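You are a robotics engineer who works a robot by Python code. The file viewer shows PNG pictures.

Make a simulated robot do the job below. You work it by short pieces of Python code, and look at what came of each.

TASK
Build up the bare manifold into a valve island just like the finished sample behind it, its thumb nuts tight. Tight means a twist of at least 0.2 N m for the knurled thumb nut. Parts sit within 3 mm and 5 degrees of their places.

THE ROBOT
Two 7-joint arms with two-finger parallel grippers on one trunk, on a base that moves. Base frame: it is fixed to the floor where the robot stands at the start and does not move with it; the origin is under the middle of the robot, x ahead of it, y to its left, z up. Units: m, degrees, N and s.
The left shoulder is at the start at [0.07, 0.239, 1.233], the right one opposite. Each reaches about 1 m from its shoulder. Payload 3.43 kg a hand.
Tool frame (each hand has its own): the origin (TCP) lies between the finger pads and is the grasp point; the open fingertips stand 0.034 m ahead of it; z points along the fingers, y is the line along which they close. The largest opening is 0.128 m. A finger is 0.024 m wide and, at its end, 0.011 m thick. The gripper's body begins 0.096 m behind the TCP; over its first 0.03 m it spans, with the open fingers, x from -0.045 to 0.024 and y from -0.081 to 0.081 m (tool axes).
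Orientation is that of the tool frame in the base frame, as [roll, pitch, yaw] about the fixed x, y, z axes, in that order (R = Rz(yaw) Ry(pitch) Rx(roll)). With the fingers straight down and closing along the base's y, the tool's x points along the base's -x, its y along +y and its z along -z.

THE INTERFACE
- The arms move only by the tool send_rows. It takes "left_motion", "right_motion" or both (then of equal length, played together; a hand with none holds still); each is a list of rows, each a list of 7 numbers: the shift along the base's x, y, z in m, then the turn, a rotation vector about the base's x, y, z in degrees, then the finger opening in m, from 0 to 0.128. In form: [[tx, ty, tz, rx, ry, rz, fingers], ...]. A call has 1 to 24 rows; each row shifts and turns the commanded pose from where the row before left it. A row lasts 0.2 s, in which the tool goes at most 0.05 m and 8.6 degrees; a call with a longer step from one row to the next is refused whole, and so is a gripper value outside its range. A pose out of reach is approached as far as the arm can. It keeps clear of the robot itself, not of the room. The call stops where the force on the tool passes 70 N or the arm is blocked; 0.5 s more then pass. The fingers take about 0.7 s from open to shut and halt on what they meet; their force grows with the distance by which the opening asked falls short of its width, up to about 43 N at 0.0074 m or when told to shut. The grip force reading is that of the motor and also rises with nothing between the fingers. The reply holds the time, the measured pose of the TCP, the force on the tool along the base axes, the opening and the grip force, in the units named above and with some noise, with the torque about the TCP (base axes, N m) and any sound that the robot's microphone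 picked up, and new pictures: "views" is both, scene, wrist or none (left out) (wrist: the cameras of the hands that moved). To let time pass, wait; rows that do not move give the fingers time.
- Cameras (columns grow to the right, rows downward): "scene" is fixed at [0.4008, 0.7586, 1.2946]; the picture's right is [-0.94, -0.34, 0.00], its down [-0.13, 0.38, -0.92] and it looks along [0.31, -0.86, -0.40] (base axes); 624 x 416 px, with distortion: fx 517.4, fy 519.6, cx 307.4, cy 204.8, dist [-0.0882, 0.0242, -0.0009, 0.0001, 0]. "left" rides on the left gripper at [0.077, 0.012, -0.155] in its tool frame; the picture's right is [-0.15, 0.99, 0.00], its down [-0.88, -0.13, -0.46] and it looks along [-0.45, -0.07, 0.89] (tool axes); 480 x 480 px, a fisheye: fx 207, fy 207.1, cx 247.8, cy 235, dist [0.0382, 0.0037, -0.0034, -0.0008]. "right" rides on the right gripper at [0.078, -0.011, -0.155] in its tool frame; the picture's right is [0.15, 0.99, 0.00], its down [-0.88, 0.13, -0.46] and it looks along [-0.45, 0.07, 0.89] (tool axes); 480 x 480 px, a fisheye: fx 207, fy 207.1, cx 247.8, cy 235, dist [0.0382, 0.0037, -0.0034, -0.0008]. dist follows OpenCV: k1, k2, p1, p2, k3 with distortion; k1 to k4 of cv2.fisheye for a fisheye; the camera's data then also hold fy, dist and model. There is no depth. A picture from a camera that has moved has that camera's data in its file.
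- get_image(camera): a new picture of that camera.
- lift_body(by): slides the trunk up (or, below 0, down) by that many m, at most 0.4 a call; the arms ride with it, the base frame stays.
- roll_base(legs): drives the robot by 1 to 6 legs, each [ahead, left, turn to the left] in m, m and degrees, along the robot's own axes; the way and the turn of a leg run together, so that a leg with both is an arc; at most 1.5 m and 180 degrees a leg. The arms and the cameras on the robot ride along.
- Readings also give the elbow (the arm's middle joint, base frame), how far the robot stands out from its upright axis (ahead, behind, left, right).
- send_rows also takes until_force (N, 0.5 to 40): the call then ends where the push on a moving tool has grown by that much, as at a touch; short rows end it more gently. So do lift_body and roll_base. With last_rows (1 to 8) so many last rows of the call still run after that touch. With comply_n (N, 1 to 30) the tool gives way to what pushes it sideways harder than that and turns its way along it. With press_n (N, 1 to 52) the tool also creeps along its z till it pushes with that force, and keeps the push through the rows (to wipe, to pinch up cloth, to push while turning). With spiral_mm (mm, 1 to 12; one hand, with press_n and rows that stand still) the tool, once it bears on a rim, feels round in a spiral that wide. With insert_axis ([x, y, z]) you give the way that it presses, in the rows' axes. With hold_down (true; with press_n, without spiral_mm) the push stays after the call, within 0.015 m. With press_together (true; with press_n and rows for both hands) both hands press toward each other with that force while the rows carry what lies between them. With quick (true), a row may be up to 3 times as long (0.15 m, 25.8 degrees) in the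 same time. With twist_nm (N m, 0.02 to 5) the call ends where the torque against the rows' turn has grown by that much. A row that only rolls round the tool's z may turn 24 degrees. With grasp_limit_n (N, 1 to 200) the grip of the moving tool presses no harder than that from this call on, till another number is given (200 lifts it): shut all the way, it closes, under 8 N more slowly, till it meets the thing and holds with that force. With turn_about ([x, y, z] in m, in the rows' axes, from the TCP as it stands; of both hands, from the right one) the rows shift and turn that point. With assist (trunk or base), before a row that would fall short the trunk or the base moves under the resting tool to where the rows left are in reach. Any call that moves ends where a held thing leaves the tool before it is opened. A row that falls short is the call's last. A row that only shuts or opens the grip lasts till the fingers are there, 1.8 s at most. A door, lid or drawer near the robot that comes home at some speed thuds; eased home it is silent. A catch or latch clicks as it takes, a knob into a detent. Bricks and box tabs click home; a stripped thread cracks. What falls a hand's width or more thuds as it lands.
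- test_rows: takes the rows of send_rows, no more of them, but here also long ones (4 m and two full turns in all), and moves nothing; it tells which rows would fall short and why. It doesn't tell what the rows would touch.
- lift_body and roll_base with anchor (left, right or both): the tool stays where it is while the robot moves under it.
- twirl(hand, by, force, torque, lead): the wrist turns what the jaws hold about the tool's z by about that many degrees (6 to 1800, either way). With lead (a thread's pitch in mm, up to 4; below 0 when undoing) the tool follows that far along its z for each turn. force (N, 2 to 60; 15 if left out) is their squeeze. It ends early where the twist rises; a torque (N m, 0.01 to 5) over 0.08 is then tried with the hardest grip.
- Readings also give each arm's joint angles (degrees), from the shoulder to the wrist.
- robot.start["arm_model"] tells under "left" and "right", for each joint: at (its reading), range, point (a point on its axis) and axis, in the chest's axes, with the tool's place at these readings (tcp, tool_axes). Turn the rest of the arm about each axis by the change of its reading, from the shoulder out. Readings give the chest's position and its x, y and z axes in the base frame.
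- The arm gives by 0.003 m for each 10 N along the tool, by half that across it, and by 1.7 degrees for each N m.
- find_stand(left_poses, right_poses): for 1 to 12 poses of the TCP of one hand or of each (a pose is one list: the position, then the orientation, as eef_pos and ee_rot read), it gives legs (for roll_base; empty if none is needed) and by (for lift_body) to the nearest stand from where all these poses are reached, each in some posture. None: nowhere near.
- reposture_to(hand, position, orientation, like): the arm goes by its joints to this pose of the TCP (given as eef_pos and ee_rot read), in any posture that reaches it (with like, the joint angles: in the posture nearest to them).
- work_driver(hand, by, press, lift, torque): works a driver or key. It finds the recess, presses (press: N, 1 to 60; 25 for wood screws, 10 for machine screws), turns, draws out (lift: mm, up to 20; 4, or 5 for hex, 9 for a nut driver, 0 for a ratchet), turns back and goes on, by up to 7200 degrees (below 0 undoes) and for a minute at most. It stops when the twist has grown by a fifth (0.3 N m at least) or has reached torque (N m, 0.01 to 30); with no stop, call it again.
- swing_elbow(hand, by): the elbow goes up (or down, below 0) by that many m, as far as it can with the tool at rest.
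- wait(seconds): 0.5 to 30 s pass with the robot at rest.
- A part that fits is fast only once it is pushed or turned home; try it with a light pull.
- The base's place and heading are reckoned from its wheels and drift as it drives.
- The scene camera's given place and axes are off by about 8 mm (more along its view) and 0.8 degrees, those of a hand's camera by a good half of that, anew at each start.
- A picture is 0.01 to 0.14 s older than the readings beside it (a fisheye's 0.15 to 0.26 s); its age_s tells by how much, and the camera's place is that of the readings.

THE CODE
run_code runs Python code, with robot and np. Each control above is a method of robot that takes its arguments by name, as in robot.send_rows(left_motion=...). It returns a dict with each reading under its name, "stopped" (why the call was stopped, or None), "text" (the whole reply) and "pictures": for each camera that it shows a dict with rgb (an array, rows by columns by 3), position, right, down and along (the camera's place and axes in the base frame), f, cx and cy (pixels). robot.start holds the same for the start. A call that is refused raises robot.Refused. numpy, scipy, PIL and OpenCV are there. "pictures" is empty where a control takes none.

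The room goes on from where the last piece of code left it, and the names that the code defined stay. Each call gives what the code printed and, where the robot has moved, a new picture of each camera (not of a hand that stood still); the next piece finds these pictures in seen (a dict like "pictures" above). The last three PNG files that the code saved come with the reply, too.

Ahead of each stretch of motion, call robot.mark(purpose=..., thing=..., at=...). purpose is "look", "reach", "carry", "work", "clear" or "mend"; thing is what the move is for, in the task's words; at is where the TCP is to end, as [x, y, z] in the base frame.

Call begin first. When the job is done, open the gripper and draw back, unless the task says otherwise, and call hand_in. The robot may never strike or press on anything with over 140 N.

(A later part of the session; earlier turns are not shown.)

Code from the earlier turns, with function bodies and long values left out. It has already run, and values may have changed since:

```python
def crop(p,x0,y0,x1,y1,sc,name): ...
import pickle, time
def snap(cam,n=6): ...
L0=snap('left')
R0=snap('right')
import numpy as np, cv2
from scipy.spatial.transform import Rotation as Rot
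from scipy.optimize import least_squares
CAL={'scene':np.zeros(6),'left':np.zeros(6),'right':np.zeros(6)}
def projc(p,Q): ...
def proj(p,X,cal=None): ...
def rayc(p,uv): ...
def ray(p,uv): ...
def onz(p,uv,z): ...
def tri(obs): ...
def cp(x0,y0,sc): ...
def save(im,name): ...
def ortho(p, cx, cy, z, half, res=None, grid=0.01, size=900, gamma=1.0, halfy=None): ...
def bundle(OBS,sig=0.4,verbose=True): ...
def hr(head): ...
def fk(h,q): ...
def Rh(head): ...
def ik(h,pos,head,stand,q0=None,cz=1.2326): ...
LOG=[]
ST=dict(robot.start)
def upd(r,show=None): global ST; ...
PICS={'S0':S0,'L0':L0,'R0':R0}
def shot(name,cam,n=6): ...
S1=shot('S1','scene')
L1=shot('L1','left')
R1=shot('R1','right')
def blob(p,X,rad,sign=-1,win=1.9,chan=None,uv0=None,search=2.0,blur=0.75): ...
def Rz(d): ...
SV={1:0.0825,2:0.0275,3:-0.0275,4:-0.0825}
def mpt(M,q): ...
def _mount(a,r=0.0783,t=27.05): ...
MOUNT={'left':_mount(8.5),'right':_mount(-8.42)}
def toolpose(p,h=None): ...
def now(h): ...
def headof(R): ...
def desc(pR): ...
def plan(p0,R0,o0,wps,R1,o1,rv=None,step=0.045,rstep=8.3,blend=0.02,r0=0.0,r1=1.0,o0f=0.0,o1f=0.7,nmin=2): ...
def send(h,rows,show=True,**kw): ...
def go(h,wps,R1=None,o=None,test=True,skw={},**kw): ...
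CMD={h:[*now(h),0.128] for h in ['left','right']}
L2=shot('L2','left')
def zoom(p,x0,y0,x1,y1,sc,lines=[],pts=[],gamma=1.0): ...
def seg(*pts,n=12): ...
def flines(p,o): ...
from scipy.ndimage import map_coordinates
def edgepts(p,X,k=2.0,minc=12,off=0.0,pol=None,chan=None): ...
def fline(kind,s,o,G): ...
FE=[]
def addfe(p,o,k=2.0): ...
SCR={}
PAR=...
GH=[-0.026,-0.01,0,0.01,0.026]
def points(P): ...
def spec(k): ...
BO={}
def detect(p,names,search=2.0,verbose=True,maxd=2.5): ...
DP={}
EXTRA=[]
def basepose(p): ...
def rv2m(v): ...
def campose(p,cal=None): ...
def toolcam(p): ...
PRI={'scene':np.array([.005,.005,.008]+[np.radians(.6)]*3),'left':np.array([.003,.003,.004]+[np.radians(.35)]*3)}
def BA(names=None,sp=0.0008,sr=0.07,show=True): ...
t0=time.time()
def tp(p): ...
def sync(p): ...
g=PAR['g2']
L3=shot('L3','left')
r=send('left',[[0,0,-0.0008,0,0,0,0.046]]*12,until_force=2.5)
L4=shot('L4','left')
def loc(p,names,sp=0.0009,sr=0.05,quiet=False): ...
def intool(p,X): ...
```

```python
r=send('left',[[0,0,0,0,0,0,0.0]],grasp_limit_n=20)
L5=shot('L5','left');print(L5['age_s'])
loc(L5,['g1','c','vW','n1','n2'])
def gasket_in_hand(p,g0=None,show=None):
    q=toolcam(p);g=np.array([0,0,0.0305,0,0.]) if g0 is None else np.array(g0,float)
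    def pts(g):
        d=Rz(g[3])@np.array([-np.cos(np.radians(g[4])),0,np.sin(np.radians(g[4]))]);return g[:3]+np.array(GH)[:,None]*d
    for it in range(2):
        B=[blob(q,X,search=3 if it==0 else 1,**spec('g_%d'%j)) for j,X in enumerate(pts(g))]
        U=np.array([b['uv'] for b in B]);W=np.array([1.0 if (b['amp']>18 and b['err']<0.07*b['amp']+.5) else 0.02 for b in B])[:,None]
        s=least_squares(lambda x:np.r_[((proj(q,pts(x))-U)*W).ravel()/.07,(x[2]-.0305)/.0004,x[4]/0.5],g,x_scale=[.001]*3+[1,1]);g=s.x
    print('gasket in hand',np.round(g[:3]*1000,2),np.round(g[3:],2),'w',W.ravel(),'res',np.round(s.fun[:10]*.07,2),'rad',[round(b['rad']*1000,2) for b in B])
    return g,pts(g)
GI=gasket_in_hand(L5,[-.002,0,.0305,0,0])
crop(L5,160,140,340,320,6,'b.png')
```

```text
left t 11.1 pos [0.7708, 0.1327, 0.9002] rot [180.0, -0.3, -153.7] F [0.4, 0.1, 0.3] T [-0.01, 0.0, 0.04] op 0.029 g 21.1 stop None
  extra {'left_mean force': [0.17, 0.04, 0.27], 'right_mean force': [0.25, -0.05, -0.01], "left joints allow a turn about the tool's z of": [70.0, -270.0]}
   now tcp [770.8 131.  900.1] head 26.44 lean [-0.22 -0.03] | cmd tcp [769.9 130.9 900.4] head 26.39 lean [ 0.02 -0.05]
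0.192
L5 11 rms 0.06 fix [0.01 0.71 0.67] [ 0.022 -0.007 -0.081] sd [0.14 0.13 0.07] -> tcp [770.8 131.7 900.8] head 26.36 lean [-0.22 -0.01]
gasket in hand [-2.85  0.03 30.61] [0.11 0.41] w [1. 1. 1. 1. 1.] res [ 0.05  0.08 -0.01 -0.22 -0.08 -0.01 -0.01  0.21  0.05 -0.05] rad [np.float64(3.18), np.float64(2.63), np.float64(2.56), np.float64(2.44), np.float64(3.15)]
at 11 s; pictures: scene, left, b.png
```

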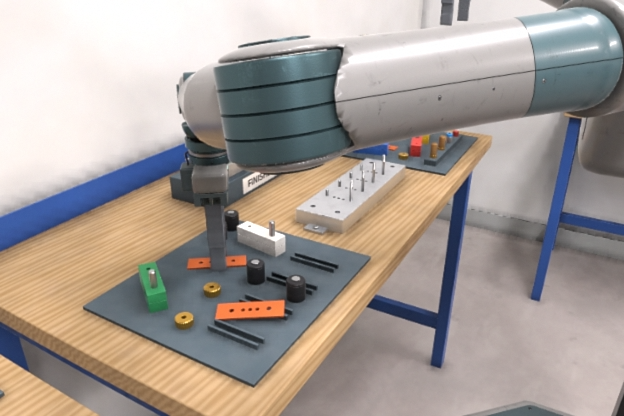

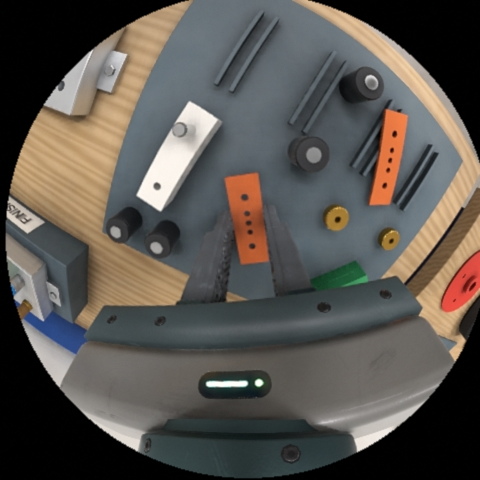

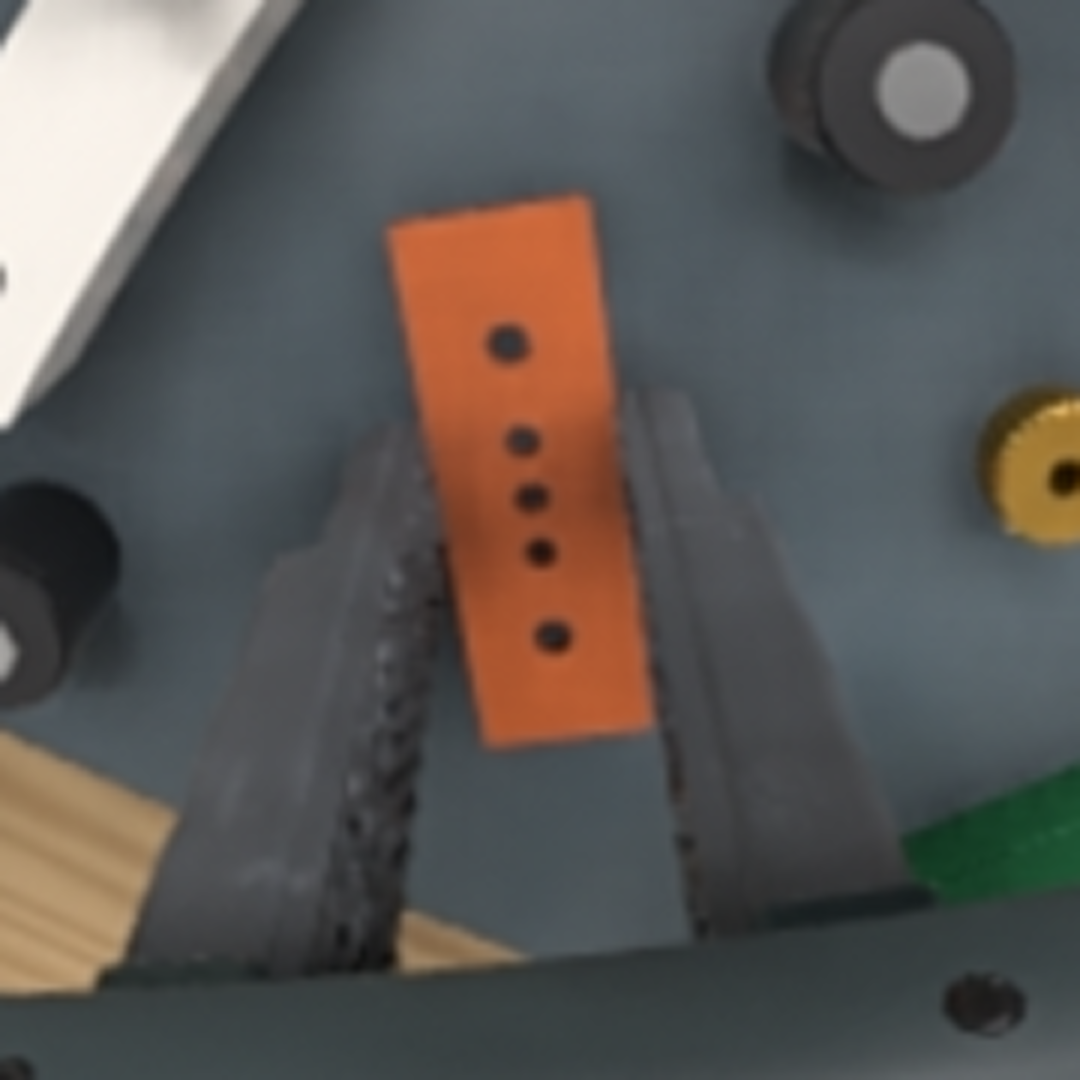

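```python
MAN=PAR['MAN'].copy();HD=MAN[3]
def M(u,v,z=0): return mpt(PAR['MAN'],[u,v,z])
def toM(X): return (np.asarray(X)-PAR['MAN'][:3])@Rz(PAR['MAN'][3])
def upd(r,show=None):
    ST.update({k:v for k,v in r.items() if k!='pictures'});LOG.append({k:v for k,v in r.items() if k!='pictures'})
    for h in ([show] if isinstance(show,str) else (show or [])):
        print(h,'t',r.get('t'),'pos',r.get(h+'_eef_pos'),'F',r.get(h+'_wrist_force'),'Fm',r.get(h+'_mean force'),'T',r.get(h+'_ft_torque'),'op',r.get(h+'_opening'),'g',r.get(h+'_grasp_force'),'stop',r.get('stopped'))
    extra={k:v for k,v in r.items() if k not in robot.start and k!='pictures' and 'joints allow' not in k and 'mean force' not in k and not k.startswith('stopped in')}
    if extra: print('  extra',extra)
    return r
def go(h,wps,R1=None,o=None,test=True,skw={},settle=0,**kw):
    p0,R0,o0=CMD[h]
    if R1 is None: R1=R0
    elif np.isscalar(R1): R1=Rh(R1)
    rows=plan(p0,R0,o0,wps,R1,o0 if o is None else o,**kw)
    rows+=[[0]*6+[rows[-1][6]]]*settle
    if test:
        tr=rows if len(rows)<=24 else [list(np.sum(np.array(rows[i:i+2])[:,:6],0))+[rows[i][6]] for i in range(0,len(rows),2)]
        t=robot.test_rows(**{h+'_motion':[[float(x) for x in r] for r in tr]})
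        if test=='only' or 'every row is in reach' not in t['text']:
            print('test:',len(rows),t['text'][:600])
            if test=='only': return rows
            raise RuntimeError('not in reach')
    return send(h,rows,**skw)
sync(L5);CMD['left'][1]=Rh(26.37)
T=M(-0.00285,SV[1],0.087);p0=CMD['left'][0]
robot.mark(purpose='carry',thing='gasket',at=list(M(-0.00285,SV[1],0.034)))
go('left',[[p0[0],p0[1],0.99],[T[0],T[1],1.0],T],HD,blend=0.025,r0=0.1,r1=0.9,settle=1)
L6=shot('L6','left');loc(L6,['h']);GI=gasket_in_hand(L6,GI[0])
a,R=tp(L6);print(toM(a+GI[1]@R.T)*1000)
crop(L6,160,140,340,320,6,'b.png')
```

```text
true tcp [770.8 131.7 900.8] head 26.36 lean [-0.22 -0.01] | minus cmd [0.98 0.8  0.39] [ 0.04  0.23 -0.02]
left t 14.2 pos [0.6438, -0.1337, 0.9781] F [0.3, 0.7, -0.2] Fm None T [0.0, -0.03, 0.0] op 0.029 g 21.0 stop None
   now tcp [ 645.4 -132.1  978. ] head -10.34 lean [0.21 0.15] | cmd tcp [ 642.8 -132.3  977.6] head -10.50 lean [0. 0.]
L6 9 rms 0.06 fix [-0.84 -1.35  0.15] [-0.018  0.014 -0.025] sd [0.24 0.22 0.32] -> tcp [ 644.5 -133.5  978.2] head -10.37 lean [0.2  0.14]
gasket in hand [-3.32 -0.04 30.49] [ 1.18 -0.01] w [0.02 1.   0.02 0.02 0.02] res [ 0.    0.01  0.    0.    0.   -0.06 -0.   -0.03 -0.   -0.01] rad [np.float64(3.52), np.float64(2.84), np.float64(3.17), np.float64(1.55), np.float64(3.29)]
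[[-23.5629  82.2105  57.0311]
 [ -7.5657  81.9174  57.081 ]
 [  2.4326  81.7341  57.1122]
 [ 12.4308  81.5509  57.1434]
 [ 28.4281  81.2578  57.1933]]
at 14 s; pictures: scene, left, b.png
```

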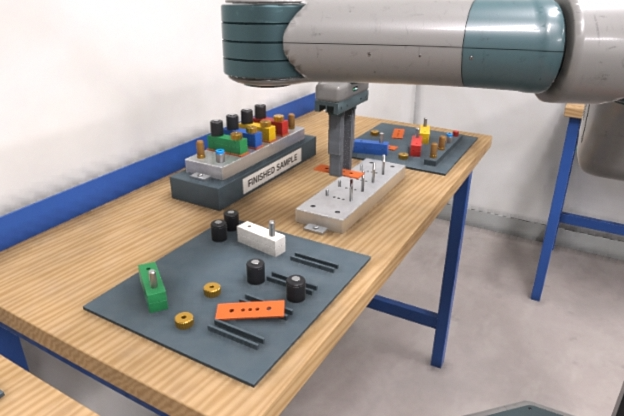

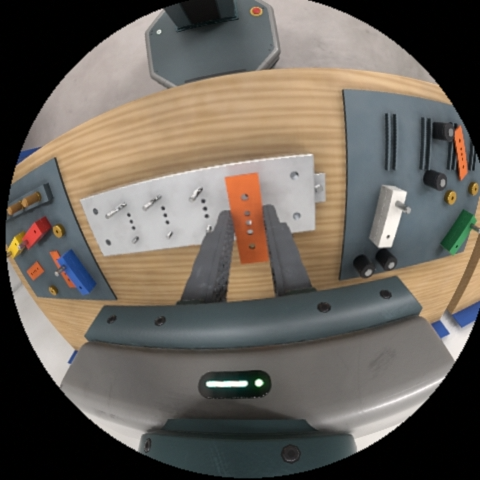

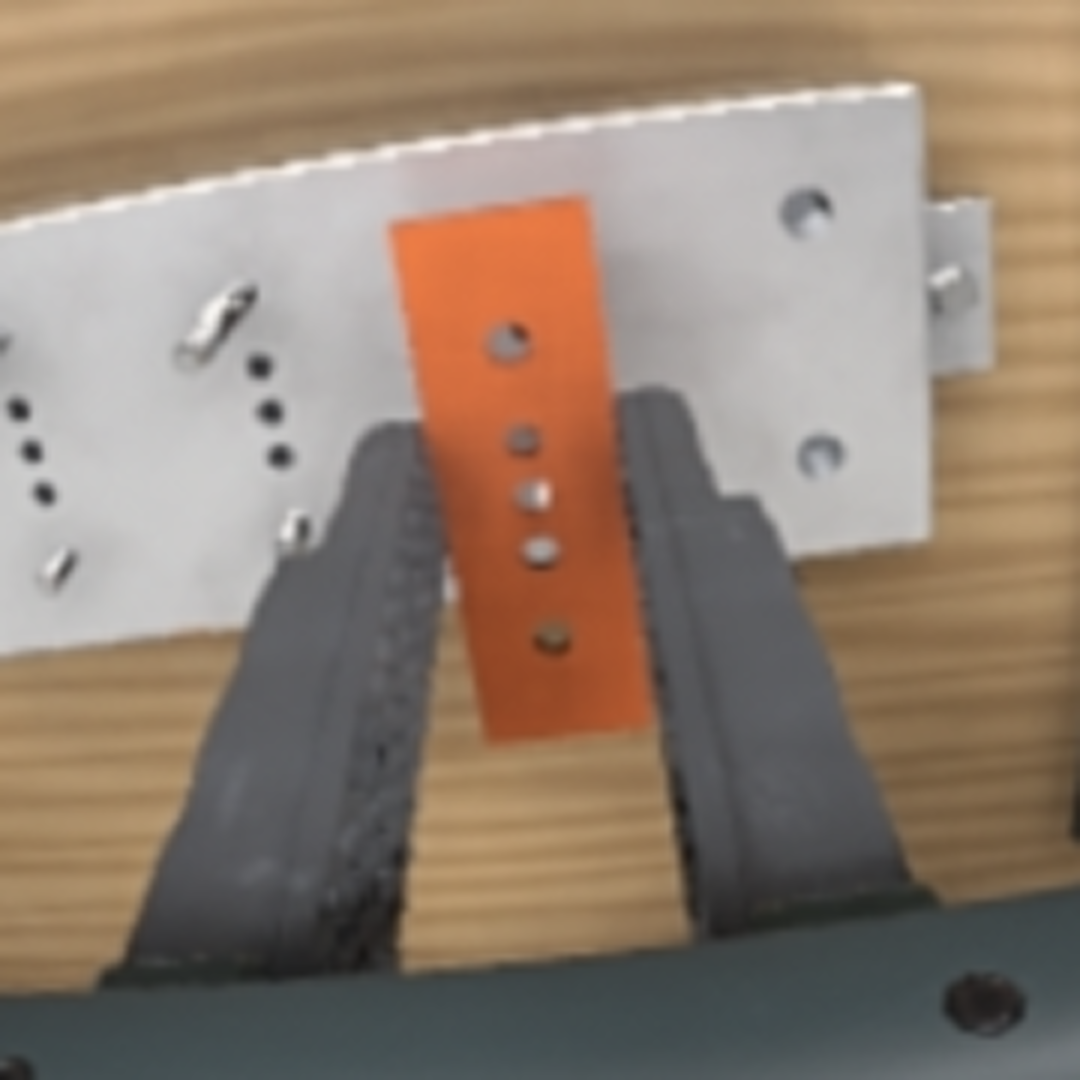

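```python
def spec(k):
    if k[0]=='h': return dict(rad=0.0025)
    if k[0]=='g': return dict(rad=0.0033 if k[-1] in '04' else 0.0025,chan=[1,0,-1])
    if k[0]=='c': return dict(rad=0.0062,sign=1,win=1.6)
    if k[0]=='v': return dict(rad=0.003,chan=[.3,.59,.11])
    if k[0]=='n': return dict(rad=0.003,chan=[.5,.5,0])
gasket_in_hand(L5,[-.003,0,.0305,0,0]);GI=gasket_in_hand(L6,[-.003,0,.0305,0,0])
loc(L6,['h2','h3','h4','c','vW','n1','n2','n3','vB','vR']);BA(show=False);print(PAR['MAN'],PAR['zg'])
def mcam(p):
    q={k:v for k,v in p.items() if k not in('fix','_R')};pos,R=basepose(p)
    if 'fix' in p: pos=pos+p['fix'][:3];R=rv2m(p['fix'][3:])@R
    q['position']=toM(pos);q['right'],q['down'],q['along']=(Rz(PAR['MAN'][3]).T@R).T;return q
save(ortho(mcam(L6),0,0,-0.0235,0.2,halfy=0.33,size=1400,grid=0.02),'a.png')
save(ortho(mcam(L1),0,0,-0.0235,0.2,halfy=0.33,size=1400,grid=0.02),'b.png')
save(np.vstack([ortho(mcam(p),0,0,0,0.065,halfy=0.19,size=1400,grid=0.01) for p in (L1,L6)]),'c.png')
```

```text
gasket in hand [-2.74  0.03 30.7 ] [0.15 0.57] w [1. 1. 1. 1. 1.] res [ 0.04  0.05  0.03 -0.16 -0.13 -0.03 -0.01  0.19  0.07 -0.04] rad [np.float64(3.17), np.float64(2.55), np.float64(2.53), np.float64(2.47), np.float64(3.13)]
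gasket in hand [-2.75  0.01 30.59] [ 0.37 -0.21] w [1. 1. 1. 1. 1.] res [ 0.1  -0.04  0.02 -0.13 -0.19  0.14 -0.06  0.17  0.14 -0.15] rad [np.float64(3.22), np.float64(2.62), np.float64(2.69), np.float64(2.76), np.float64(3.3)]
L6 15 rms 0.06 fix [-0.8  -1.48  0.09] [-0.004  0.037  0.001] sd [0.18 0.16 0.13] -> tcp [ 644.5 -133.6  978.1] head -10.34 lean [0.18 0.15]
scene [ -0.5309  -0.3544 -10.9589] [-0.9759  0.5356  0.0636] sd [1.22 1.58 1.17] [0.09 0.07 0.11]
left [ 0.1057 -1.4596  2.8085] [-0.3683 -0.0103 -0.2332] sd [0.17 0.31 0.72] [0.08 0.05 0.04]
right [ 1.4206 -2.2095  7.2875] [ 0.0374  0.4828 -0.4452] sd [0.18 0.33 0.71] [0.09 0.05 0.05]
L0 24 rms 0.09 [-0.17  0.41 -0.22] [-0.036  0.018 -0.024]
L1 28 rms 0.08 [-0.35  0.41  0.86] [ 0.008 -0.014  0.097]
L2 16 rms 0.07 [-0.01 -0.15 -2.35] [-0.026  0.004  0.006]
R0 4 rms 0.05 [ 0.17 -0.31  0.49] [-0.04  -0.016  0.025]
R1 11 rms 0.08 [ 0.23  0.41 -0.53] [-0.019  0.001  0.008]
S1 12 rms 0.05
L3 16 rms 0.08 [-0.55 -0.95  1.01] [-0.026  0.021 -0.054]
L4 16 rms 0.07 [1.24 0.56 0.08] [ 0.034 -0.045  0.011]
L5 11 rms 0.05 [0.1  0.72 0.57] [ 0.029 -0.009 -0.066]
L6 15 rms 0.06 [-0.63 -1.19  0.04] [-0.016  0.038  0.004]
[  0.6308  -0.2138   0.8903 -10.4794] [0.8699]
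at 14 s; pictures: a.png, b.png, c.png
```

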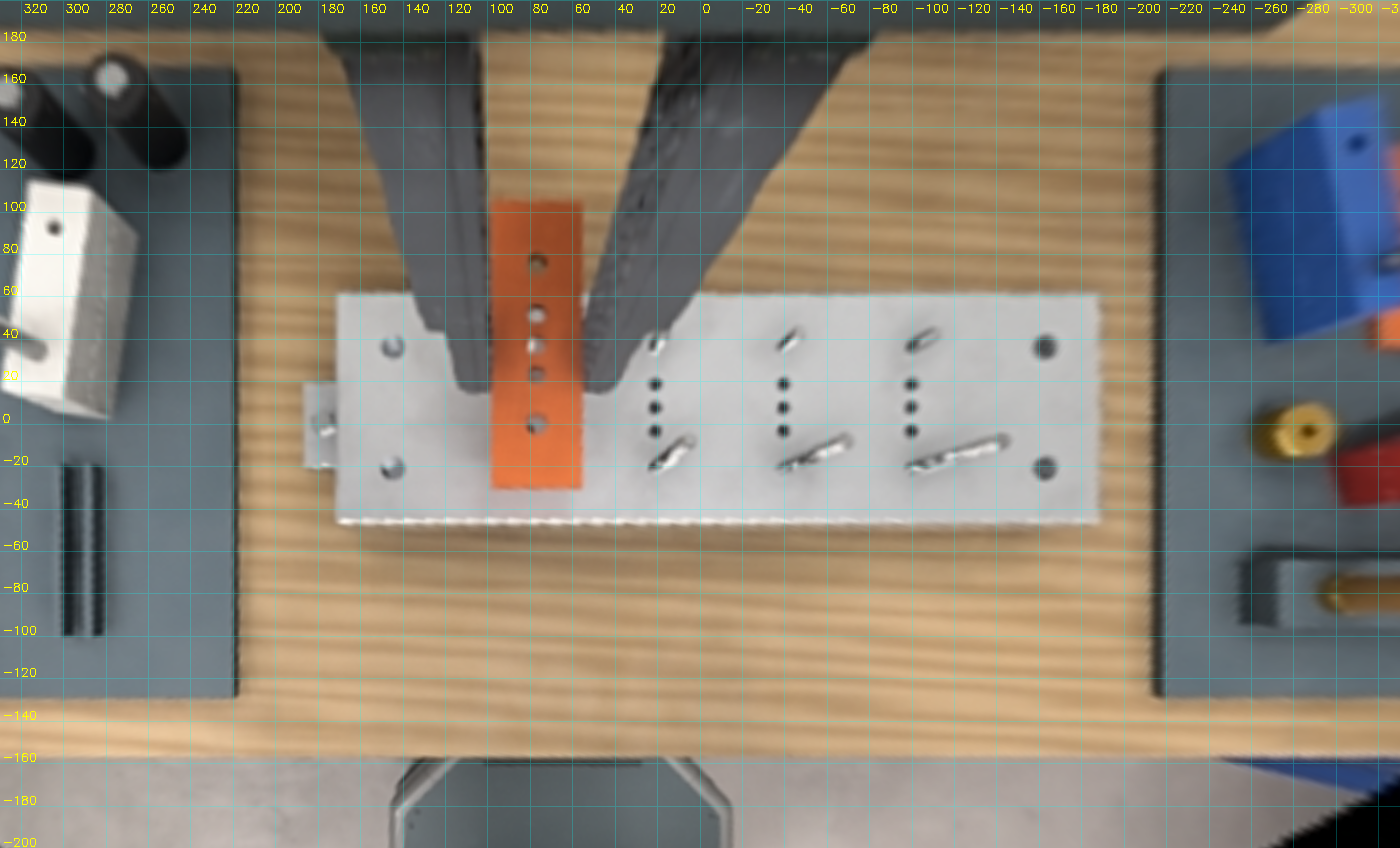

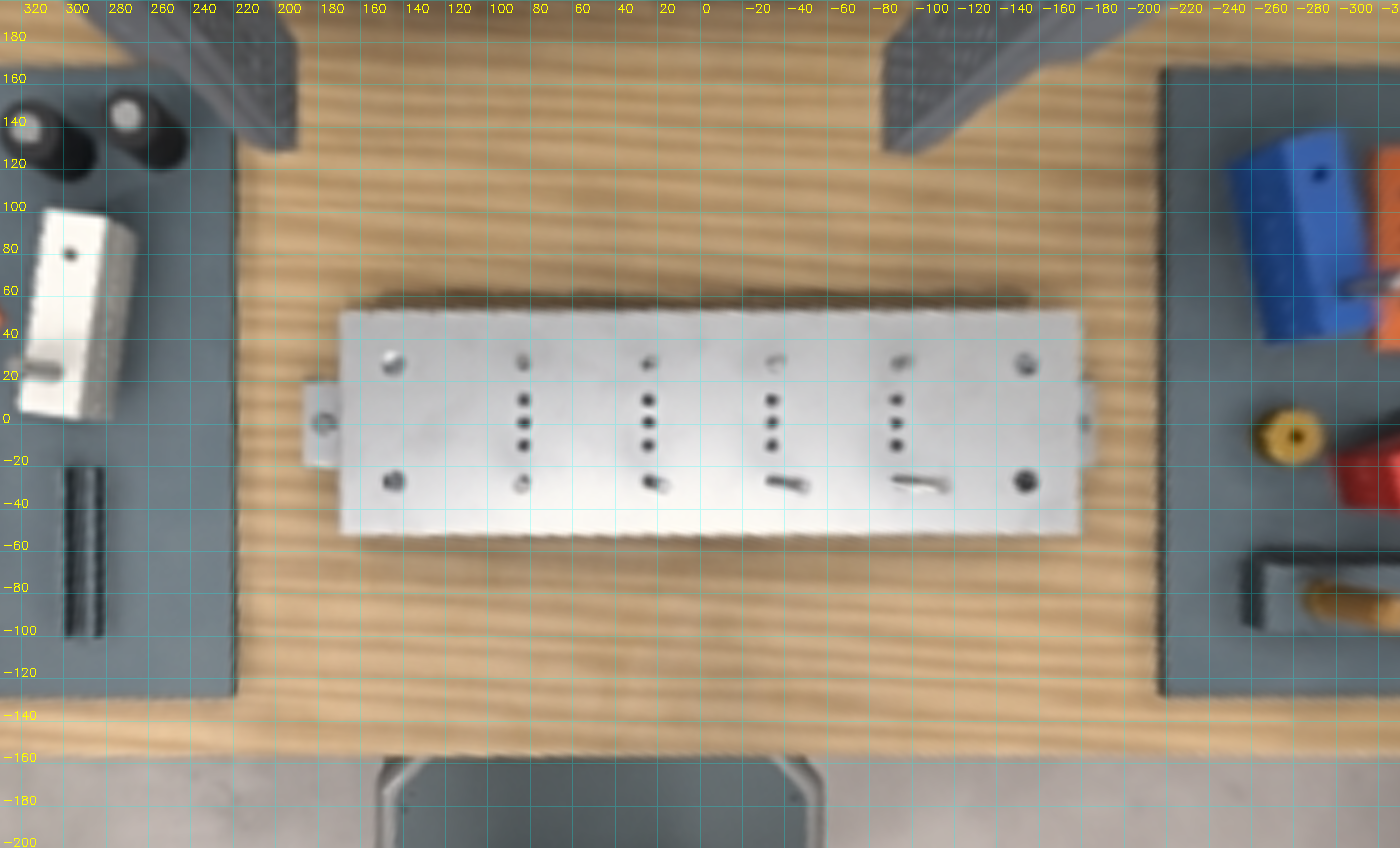

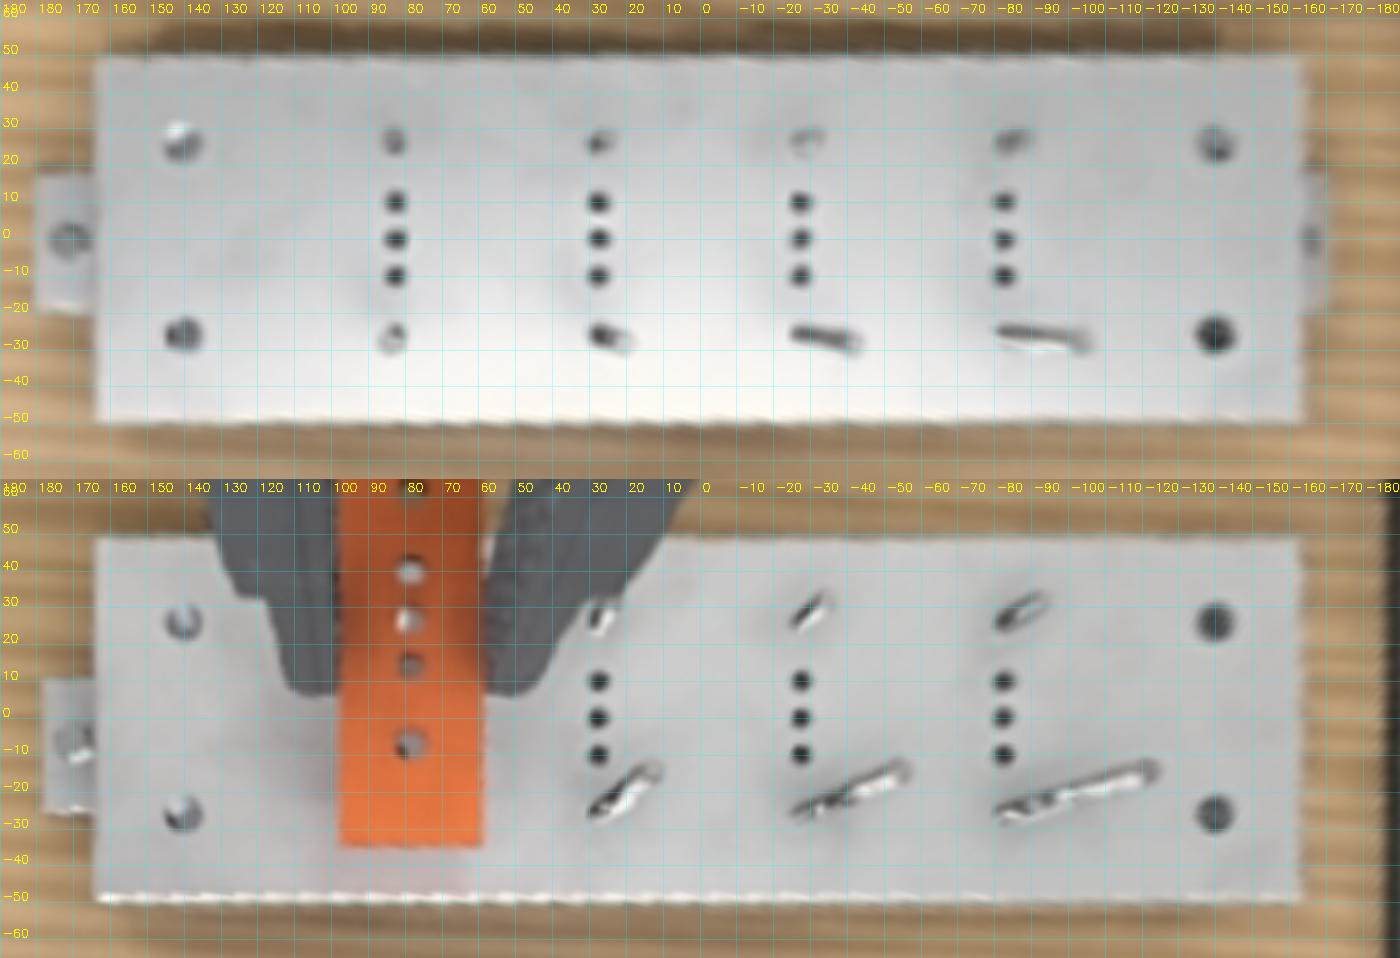

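```python
ZT=-0.025
LINES={'far':[0,0.0493,(-.155,.155),0,60],'near':[0,-0.05,(-.155,.155),0,60],'left':[1,0.1645,(-.044,.044),0,24],'right':[1,-0.1645,(-.044,.044),0,24],
 'mL':[1,0.2175,(-.12,.09),ZT,40],'mR':[1,-0.2155,(-.12,.09),ZT,40],'mLn':[0,-0.129,(.225,.36),ZT+.002,24],'mRn':[0,-0.129,(-.36,-.225),ZT+.002,24],'tab':[0,-0.157,(-.3,.3),ZT,60]}
def linepts(p,k,kk=1.5):
    ax,off,(a,b),z,n=LINES[k];Q=np.zeros((n,3));Q[:,ax]=off;Q[:,1-ax]=np.linspace(a,b,n);Q[:,2]=z
    X=mpt(PAR['MAN'],Q);e,idx=edgepts(p,X,kk,minc=14)
    if len(e)==0: return e
    # keep only points with wood on one side and neutral grey on the other
    d=np.zeros(3);d[ax]=1e-3;u0=proj(p,X[idx]);t=proj(p,mpt(PAR['MAN'],Q[idx]+d))-u0;t/=np.linalg.norm(t,axis=1,keepdims=True)
    im=p['rgb'].astype(float);col=lambda u:np.stack([map_coordinates(im[...,c],[u[:,1],u[:,0]],order=1) for c in range(3)],1)
    A,B=col(e+2.5*t),col(e-2.5*t);sat=lambda c:(c[:,0]-c[:,2])/(c[:,0]+c[:,2]+1)
    wood=lambda c:(sat(c)>.1)&(sat(c)<.45)&(c[:,1]>.68*c[:,0])
    grey=lambda c:(abs(sat(c))<.16)&((c.mean(1)>135) if z==0 else True)
    return e[(wood(A)&grey(B))|(wood(B)&grey(A))]
def lineres(p,k,e):
    ax,off,_,z,_=LINES[k];Q=toM(onz(p,e,PAR['MAN'][2]+z));return Q[:,ax]-off,Q[:,1-ax]
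def linerep(p):
    s=p['name']
    for k in LINES:
        e=linepts(p,k)
        if len(e)>3:
            r,t=lineres(p,k,e);m=abs(r-np.median(r))<.0008;s+=' | %s n%d %.2f sd%.2f sl%.2f'%(k,len(e),np.mean(r[m])*1000,np.std(r[m])*1000,np.degrees(np.polyfit(t[m],r[m],1)[0]))
    print(s)
for p in (L0,L1,L6,R0,R1): linerep(p)
```

```text
L0 | far n43 -0.16 sd0.32 sl-0.10 | near n60 -0.34 sd0.39 sl-0.09 | left n13 0.65 sd0.22 sl-0.16 | right n24 1.05 sd0.36 sl-0.07 | mL n31 2.61 sd0.30 sl0.07 | mR n40 1.36 sd0.32 sl-0.10 | mLn n24 -1.36 sd0.41 sl-0.05 | mRn n24 -0.80 sd0.27 sl-0.13 | tab n47 -2.59 sd0.39 sl0.09
L1 | far n60 0.51 sd0.23 sl-0.05 | near n60 0.40 sd0.30 sl-0.09 | left n14 -0.47 sd0.26 sl0.25 | right n17 0.84 sd0.41 sl-0.34 | mL n40 0.71 sd0.29 sl0.07 | mR n40 -0.97 sd0.20 sl-0.07 | mLn n24 -0.30 sd0.27 sl0.05 | mRn n24 0.32 sd0.15 sl-0.10 | tab n53 0.04 sd0.34 sl0.00
L6 | far n37 -0.42 sd0.31 sl0.04 | near n60 0.13 sd0.17 sl-0.04 | left n14 -0.14 sd0.27 sl-0.43 | right n24 1.44 sd0.42 sl-0.25 | mL n40 0.50 sd0.12 sl-0.03 | mR n40 0.60 sd0.25 sl-0.20 | mLn n24 -0.35 sd0.15 sl0.02 | mRn n24 -0.11 sd0.18 sl-0.06 | tab n45 -0.32 sd0.28 sl0.00
R0 | far n60 -0.12 sd0.42 sl0.00 | near n51 -1.08 sd0.44 sl0.00 | left n11 0.06 sd0.41 sl-1.46 | right n13 -0.34 sd0.40 sl0.42 | mL n20 -0.26 sd0.28 sl0.09 | mR n32 -3.57 sd0.31 sl-0.13 | mLn n24 -2.21 sd0.41 sl-0.21 | mRn n24 -1.66 sd0.39 sl-0.14 | tab n37 -3.40 sd0.26 sl-0.05
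R1 | far n39 -0.14 sd0.40 sl-0.02 | near n60 -1.15 sd0.44 sl-0.04 | left n24 -0.60 sd0.43 sl0.53 | right n11 -0.01 sd0.44 sl0.43 | mL n40 -2.05 sd0.35 sl0.15 | mLn n24 -1.42 sd0.30 sl-0.17 | mRn n24 -0.25 sd0.39 sl-0.16 | tab n52 -2.43 sd0.42 sl-0.05
at 14 s; pictures: none, as the robot has not moved
```

```python
S2=shot('S2','scene')
def fitlines(ps,keys=None):
    for k in keys or LINES:
        ax,off,_,z,_=LINES[k];A=[];b=[];w=[]
        for p in ps:
            e=linepts(p,k,2.0)
            if len(e)<6: continue
            r,t=lineres(p,k,e);m=abs(r-np.median(r))<.0008;c=toM(campose(p)[0])
            sl=(off-c[ax])/(c[2]-z);A.append([1,sl]);b.append(np.mean(r[m]));w.append(.25/(c[2]-z)/(1+sl*sl)/.0001)
        A,b,w=map(np.array,(A,b,w));x=np.linalg.lstsq(np.r_[A*w[:,None],[[0,1/.005]]],np.r_[b*w,0],rcond=None)[0]
        LINES[k][1]+=x[0];LINES[k][3]+=x[1]+1e-9*0;print(k,round(LINES[k][1]*1000,2),round(LINES[k][3]*1000,2),np.round((b-A@x)*1000,2),np.round(A[:,1],2))
import inspect
def linepts(p,k,kk=1.5):
    ax,off,(a,b),z,n=LINES[k];Q=np.zeros((n,3));Q[:,ax]=off;Q[:,1-ax]=np.linspace(a,b,n);Q[:,2]=z
    X=mpt(PAR['MAN'],Q);e,idx=edgepts(p,X,kk,minc=14)
    if len(e)==0: return e
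    d=np.zeros(3);d[ax]=1e-3;u0=proj(p,X[idx]);t=proj(p,mpt(PAR['MAN'],Q[idx]+d))-u0;t/=np.linalg.norm(t,axis=1,keepdims=True)
    im=p['rgb'].astype(float);col=lambda u:np.stack([map_coordinates(im[...,c],[u[:,1],u[:,0]],order=1) for c in range(3)],1)
    A,B=col(e+2.5*t),col(e-2.5*t);sat=lambda c:(c[:,0]-c[:,2])/(c[:,0]+c[:,2]+1)
    wood=lambda c:(sat(c)>.1)&(sat(c)<.45)&(c[:,1]>.68*c[:,0])
    grey=lambda c:(abs(sat(c))<.16)&((c.mean(1)>135) if z>-.01 else True)
    return e[((wood(A)&grey(B))|(wood(B)&grey(A)))&(np.hypot(e[:,0]-p['cx'],e[:,1]-p['cy'])<(228 if p['cam']!='scene' else 999))]
fitlines([L0,L1,L6,R0,R1])
crop(S2,300,140,400,215,12,'a.png')
crop(S1,165,245,300,335,9,'b.png')
save(ortho(mcam(S1),0.02,0.38,-0.0235,0.18,halfy=0.2,size=1100,grid=0.02),'c.png')
```

```text
far 50.1 -1.99 [ 0.18  0.04 -0.15  0.3  -0.04] [0.57 0.16 0.54 0.61 0.45]
near -49.73 -2.78 [ 0.22 -0.17  0.19 -0.21 -0.73] [ 0.3  -0.11  0.12  0.41  0.25]
left 164.68 -1.04 [ 0.19 -0.4   0.    0.52  0.21] [-0.28  0.24  0.3   0.6   0.95]
right -164.5 -1.17 [-0.32  0.08  0.18 -0.41  0.32] [-1.17 -0.65 -1.07 -0.07  0.27]
mL 219.79 -28.99 [ 0.   -0.16  0.09  0.15 -0.34] [-0.13  0.36  0.47  0.68  1.  ]
mR -219.58 -29.11 [ 0.41  0.08 -0.11 -0.32  0.22] [-1.23 -0.74 -1.17 -0.17  0.16]
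mLn -130.14 -26.59 [ 0.08 -0.24  0.11 -0.22  0.02] [ 0.08 -0.3  -0.19  0.24  0.08]
mRn -129.59 -25.77 [ 0.03  0.07 -0.09 -0.42  0.57] [ 0.08 -0.3  -0.19  0.24  0.08]
tab -159.42 -31.86 [-0.24 -0.09  0.08  0.11  0.18] [ 0.01 -0.37 -0.3   0.18  0.03]
at 14 s; pictures: a.png, b.png, c.png
```

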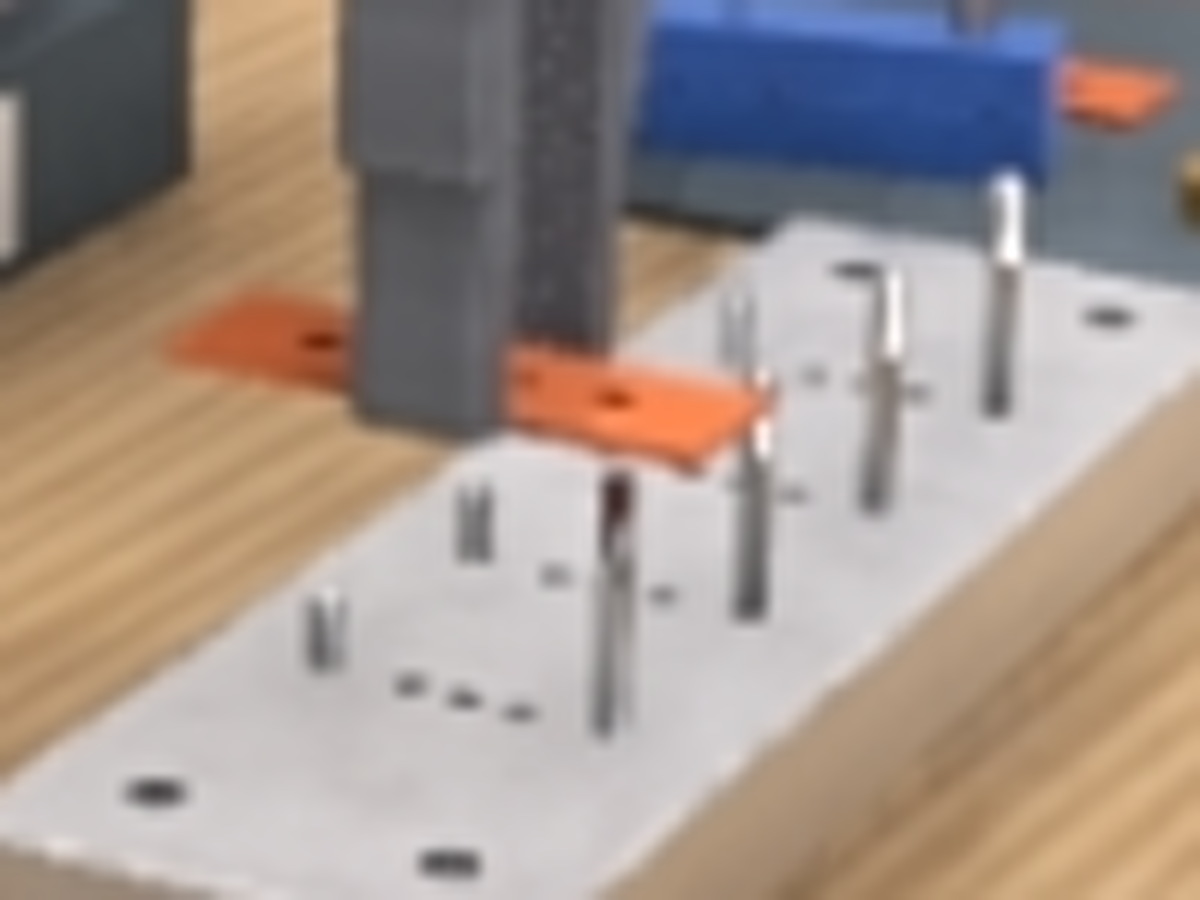

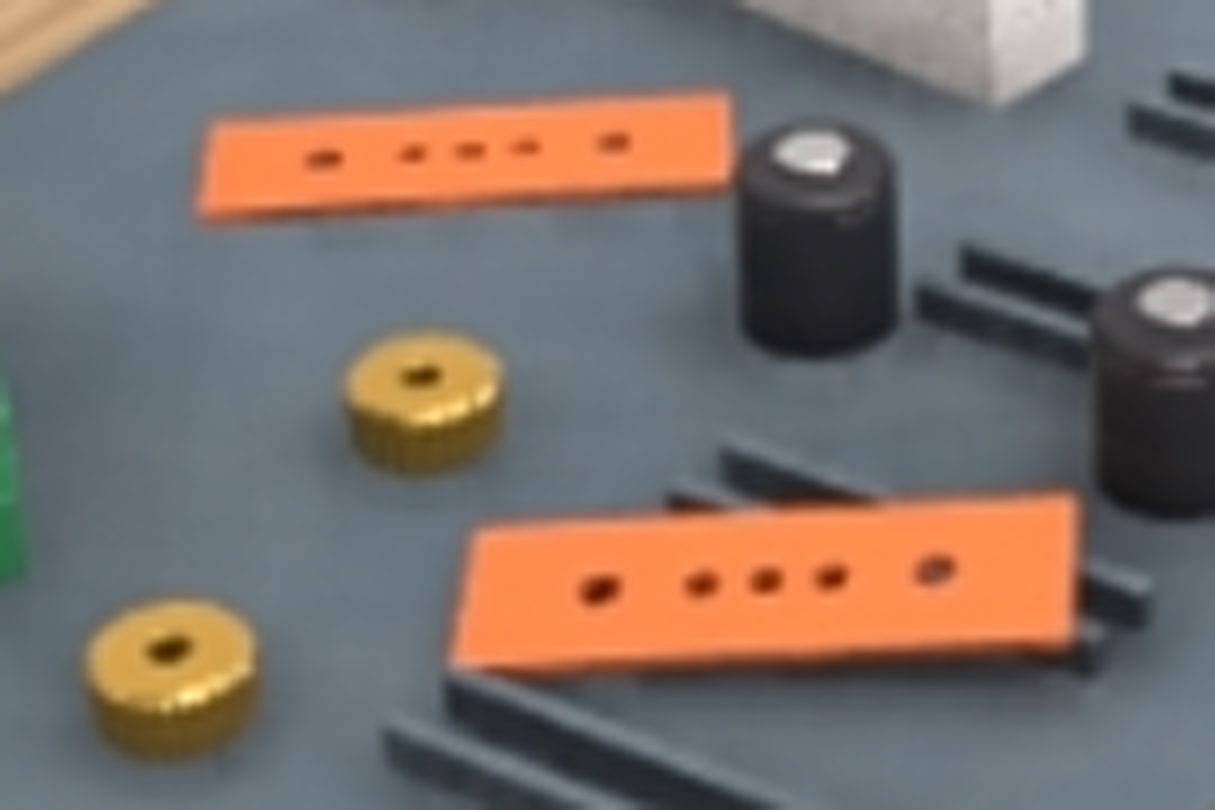

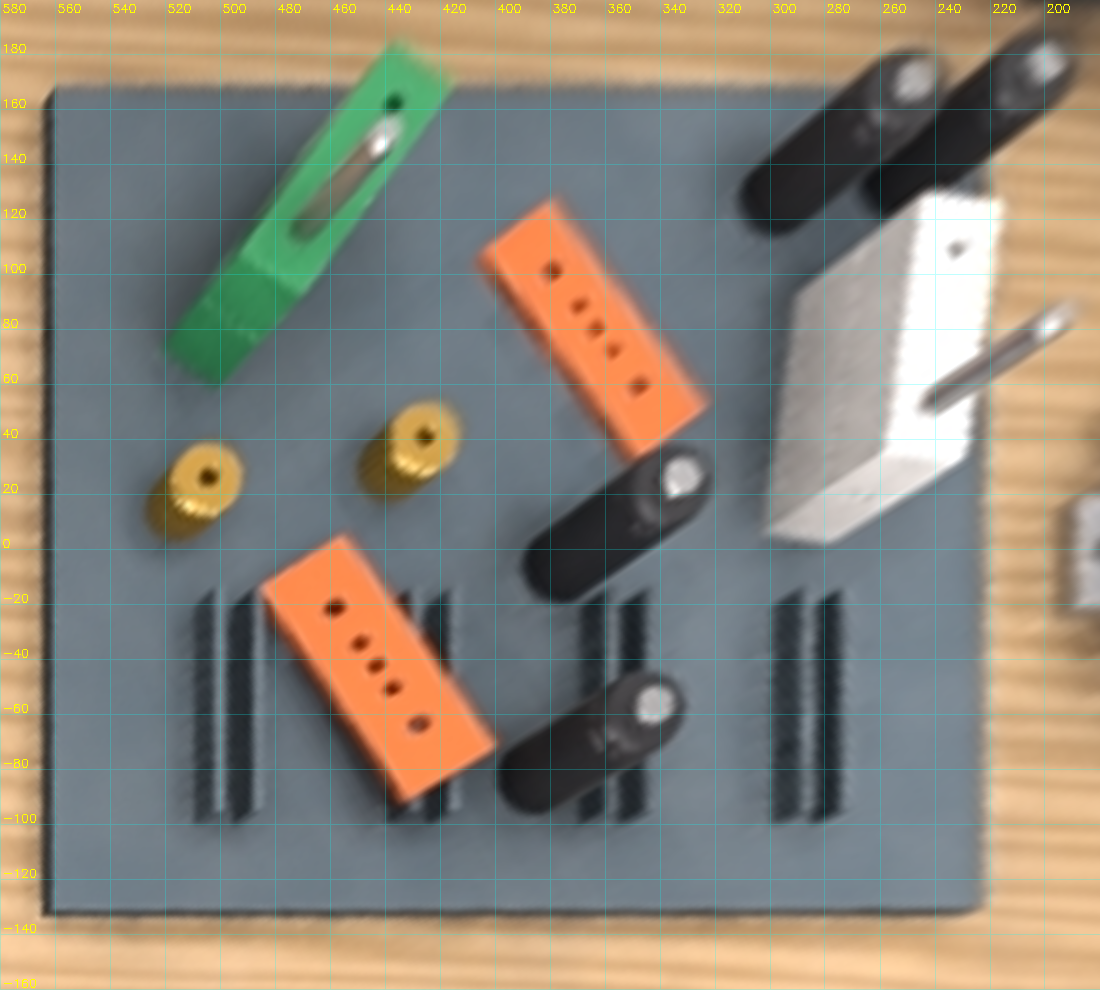

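```python
def loc(p,names,lines=None,sp=0.0009,sr=0.05,quiet=False):
    p.pop('fix',None);n=p['name'];lines=list(LINES) if lines is None else lines;x0=np.zeros(6)
    for it in range(2):
        detect(p,names,search=3.0 if it==0 else 1.0,verbose=False);D=points(PAR)
        X=np.array([D[k] for k in BO[n]]).reshape(-1,3);U=np.array(list(BO[n].values())).reshape(-1,2)
        E={k:linepts(p,k,2.5 if it==0 else 1.2) for k in lines};E={k:rayc(p,e) for k,e in E.items() if len(e)>=6}
        def lr(k,c,R):
            ax,off,_,z,_=LINES[k];a=np.zeros(3);a[ax]=off;a[2]=z;b=a.copy();b[1-ax]=.1
            nn=np.cross(M(*a)-c,M(*b)-c);return E[k]@R.T@nn/np.linalg.norm(nn)*207
        def f(x):
            p['fix']=x;e=(proj(p,X)-U).ravel()/0.1;c,R=campose(p);out=[x/np.array([sp]*3+[np.radians(sr)]*3),e/(1+(e/2)**2)**.25]
            for k in E:
                e=lr(k,c,R)/0.25;out.append(e/(1+(e/2)**2)**.35*np.sqrt(min(.3,6/len(e))))
            return np.concatenate(out)
        s=least_squares(f,x0,x_scale=.001,method='lm');p['fix']=x0=s.x.copy()
    sd=np.sqrt(np.diag(np.linalg.inv(s.jac.T@s.jac)));c,R=campose(p)
    if not quiet: print(n,len(X),'rms %.2f'%(np.std(proj(p,X)-U) if len(X) else 0),{k:round(float(np.median(lr(k,c,R))),2) for k in E},'fix',np.round(s.x[:3]*1000,1),np.round(np.degrees(s.x[3:]),2),'sd',np.round(sd[:3]*1000,2))
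STAT=['h2','h3','h4','c','vW','n1','n2','n3','vB','vR']
def held(p,pts):
    a,R=tp(p);return toM(a+np.asarray(pts)@R.T)
def aim(p,pt,uvz,head=None,lean=None):
    # rows' total shift and turn that put tool point pt at manifold point uvz, tool upright
    a,R=tp(p);R1=Rh(PAR['MAN'][3] if head is None else head)
    if lean is not None: R1=R1@Rot.from_rotvec(lean,degrees=True).as_matrix()
    return M(*uvz)-R1@np.asarray(pt),R1
loc(L6,STAT);print(held(L6,GI[1][[0,4]])*1000);sync(L6)
GP=np.array([[0.02325,-0.00003,0.0306],[-0.02875,-0.00003,0.0306]])
T,R1_=aim(L6,GP[0],[-0.026,SV[1],0.0495])
go('left',[T],R1_,test=False,settle=2,nmin=3)
L7=shot('L7','left');loc(L7,STAT);print(held(L7,GP)*1000);sync(L7)
crop(L7,200,160,290,270,9,'b.png')
```

```text
L6 15 rms 0.06 {'far': -0.13, 'near': 0.11, 'left': 0.09, 'right': -0.1, 'mL': -0.04, 'mR': 0.02, 'mLn': 0.02, 'mRn': 0.0, 'tab': 0.06} fix [-0.7 -1.2  0. ] [-0.02  0.03  0.01] sd [0.16 0.13 0.09]
[[-24.2035  81.8773  56.9617]
 [ 27.7951  81.6752  57.2946]]
true tcp [ 644.6 -133.3  978. ] head -10.33 lean [0.18 0.14] | minus cmd [ 1.82 -0.96  0.46] [ 0.14 -0.18  0.16]
left t 15.3 pos [0.6433, -0.1305, 0.9698] F [0.1, -0.2, 0.4] Fm [0.25, -0.04, -0.2] T [-0.02, 0.01, -0.03] op 0.029 g 21.3 stop None
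   now tcp [ 643.4 -129.3  969.9] head -10.36 lean [-0.36  0.07] | cmd tcp [ 643.1 -132.1  970.4] head -10.48 lean [-0.  0.]
L7 15 rms 0.06 {'far': -0.06, 'near': 0.15, 'left': 0.14, 'right': -0.04, 'mL': -0.06, 'mR': 0.07, 'mLn': -0.07, 'mRn': -0.03, 'tab': -0.07} fix [ 0.1 -0.9 -0.4] [ 0.01 -0.03  0.05] sd [0.16 0.13 0.09]
[[-26.0786  84.5183  48.7618]
 [ 25.9202  84.6757  48.449 ]]
true tcp [ 643.6 -130.1  969.5] head -10.31 lean [-0.33  0.09] | minus cmd [ 0.48  2.02 -0.88] [0.09 0.33 0.17]
at 15 s; pictures: scene, left, b.png
```

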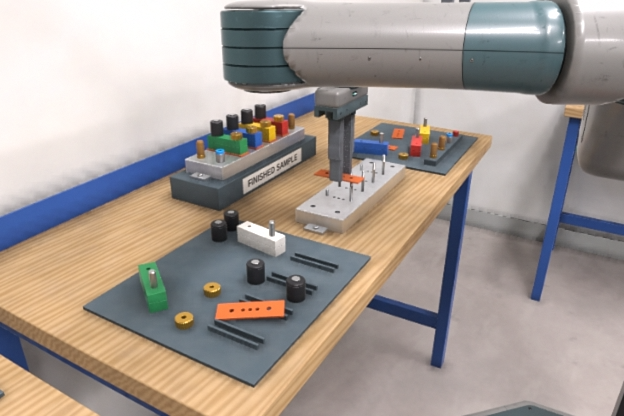

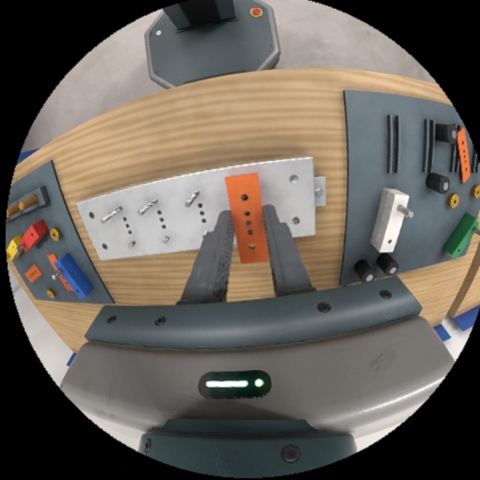

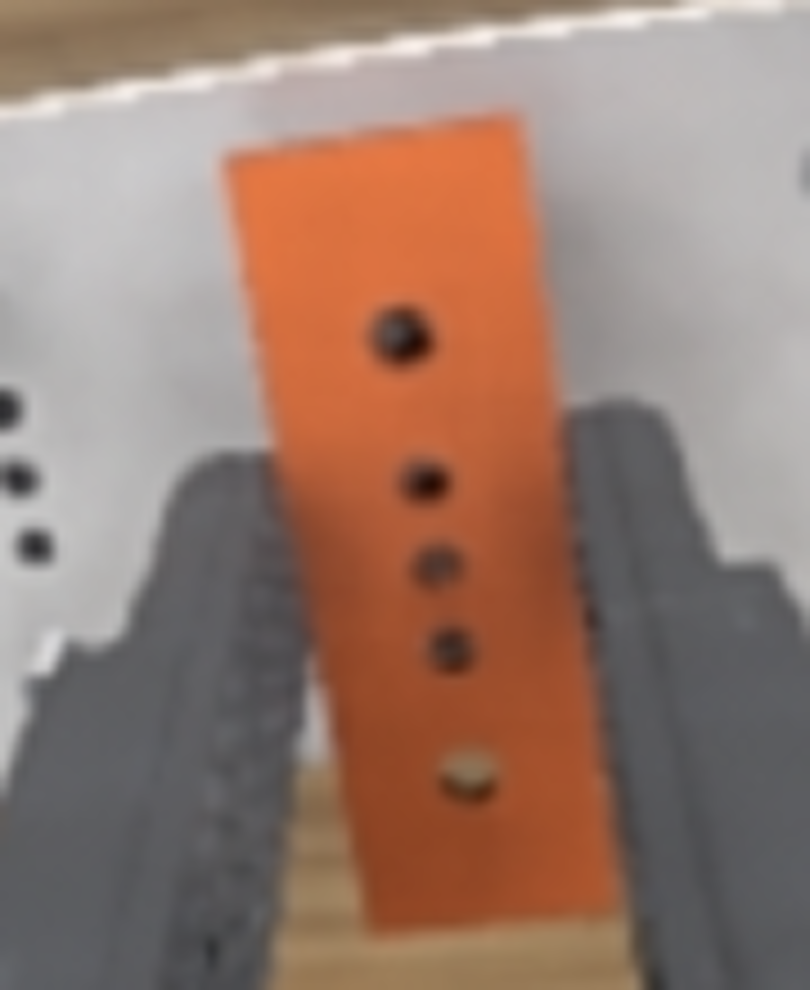

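```python
r=upd(robot.wait(seconds=0.6),'left')
L8=shot('L8','left');loc(L8,STAT);print(held(L8,GP)*1000);sync(L8)
for l in LOG: print(l['t'],l['left_joint angles'],l['chest position'],l['chest axes'][2],l['trunk travel left (down, up)'])
```

```text
left t 15.9 pos [0.6433, -0.1305, 0.9699] F [-0.6, 0.9, -1.3] Fm [-0.02, 0.18, -0.16] T [-0.02, 0.03, -0.03] op 0.029 g 21.3 stop None
L8 16 rms 0.07 {'far': -0.05, 'near': 0.17, 'left': 0.09, 'right': -0.05, 'mL': -0.07, 'mR': 0.07, 'mLn': -0.06, 'mRn': 0.04, 'tab': -0.04} fix [ 0.2 -0.7 -0.4] [-0.03  0.03  0.06] sd [0.16 0.12 0.09]
[[-26.0659  84.5346  48.7981]
 [ 25.9326  84.7137  48.4409]]
true tcp [ 643.6 -130.1  969.5] head -10.28 lean [-0.39  0.03] | minus cmd [0.05 0.05 0.02] [-0.06  0.06  0.02]
2.4 [100.8, 23.2, -88.1, 96.2, -79.6, 95.0, -106.3] [0.1123, -0.1169, 1.2324] [0.0039, -0.0017, 1.0] [-0.713, 0.227]
5.3 [91.0, 55.8, -94.5, 99.9, -90.1, 86.1, -99.4] [0.1125, -0.1148, 1.232] [0.0037, -0.0005, 1.0] [-0.713, 0.227]
6.6 [84.8, 55.2, -95.9, 98.2, -94.5, 80.3, -99.4] [0.1125, -0.1148, 1.232] [0.0037, -0.0006, 1.0] [-0.713, 0.227]
9.5 [84.1, 55.0, -96.0, 98.1, -95.0, 79.7, -99.1] [0.1125, -0.1148, 1.2319] [0.0037, -0.0005, 1.0] [-0.713, 0.227]
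11.1 [84.1, 54.9, -95.9, 98.0, -94.8, 79.9, -99.2] [0.1125, -0.1148, 1.232] [0.0037, -0.0005, 1.0] [-0.713, 0.227]
14.2 [90.5, 28.4, -92.6, 113.2, -90.8, 87.8, -94.9] [0.113, -0.117, 1.2279] [0.0038, -0.0015, 1.0] [-0.713, 0.227]
15.3 [89.7, 28.9, -92.9, 113.3, -91.3, 87.3, -95.2] [0.113, -0.117, 1.2279] [0.0038, -0.0015, 1.0] [-0.708, 0.232]
15.9 [89.7, 28.9, -92.9, 113.3, -91.3, 87.3, -95.2] [0.113, -0.117, 1.2279] [0.0038, -0.0015, 1.0] [-0.708, 0.232]
at 16 s; pictures: scene
```

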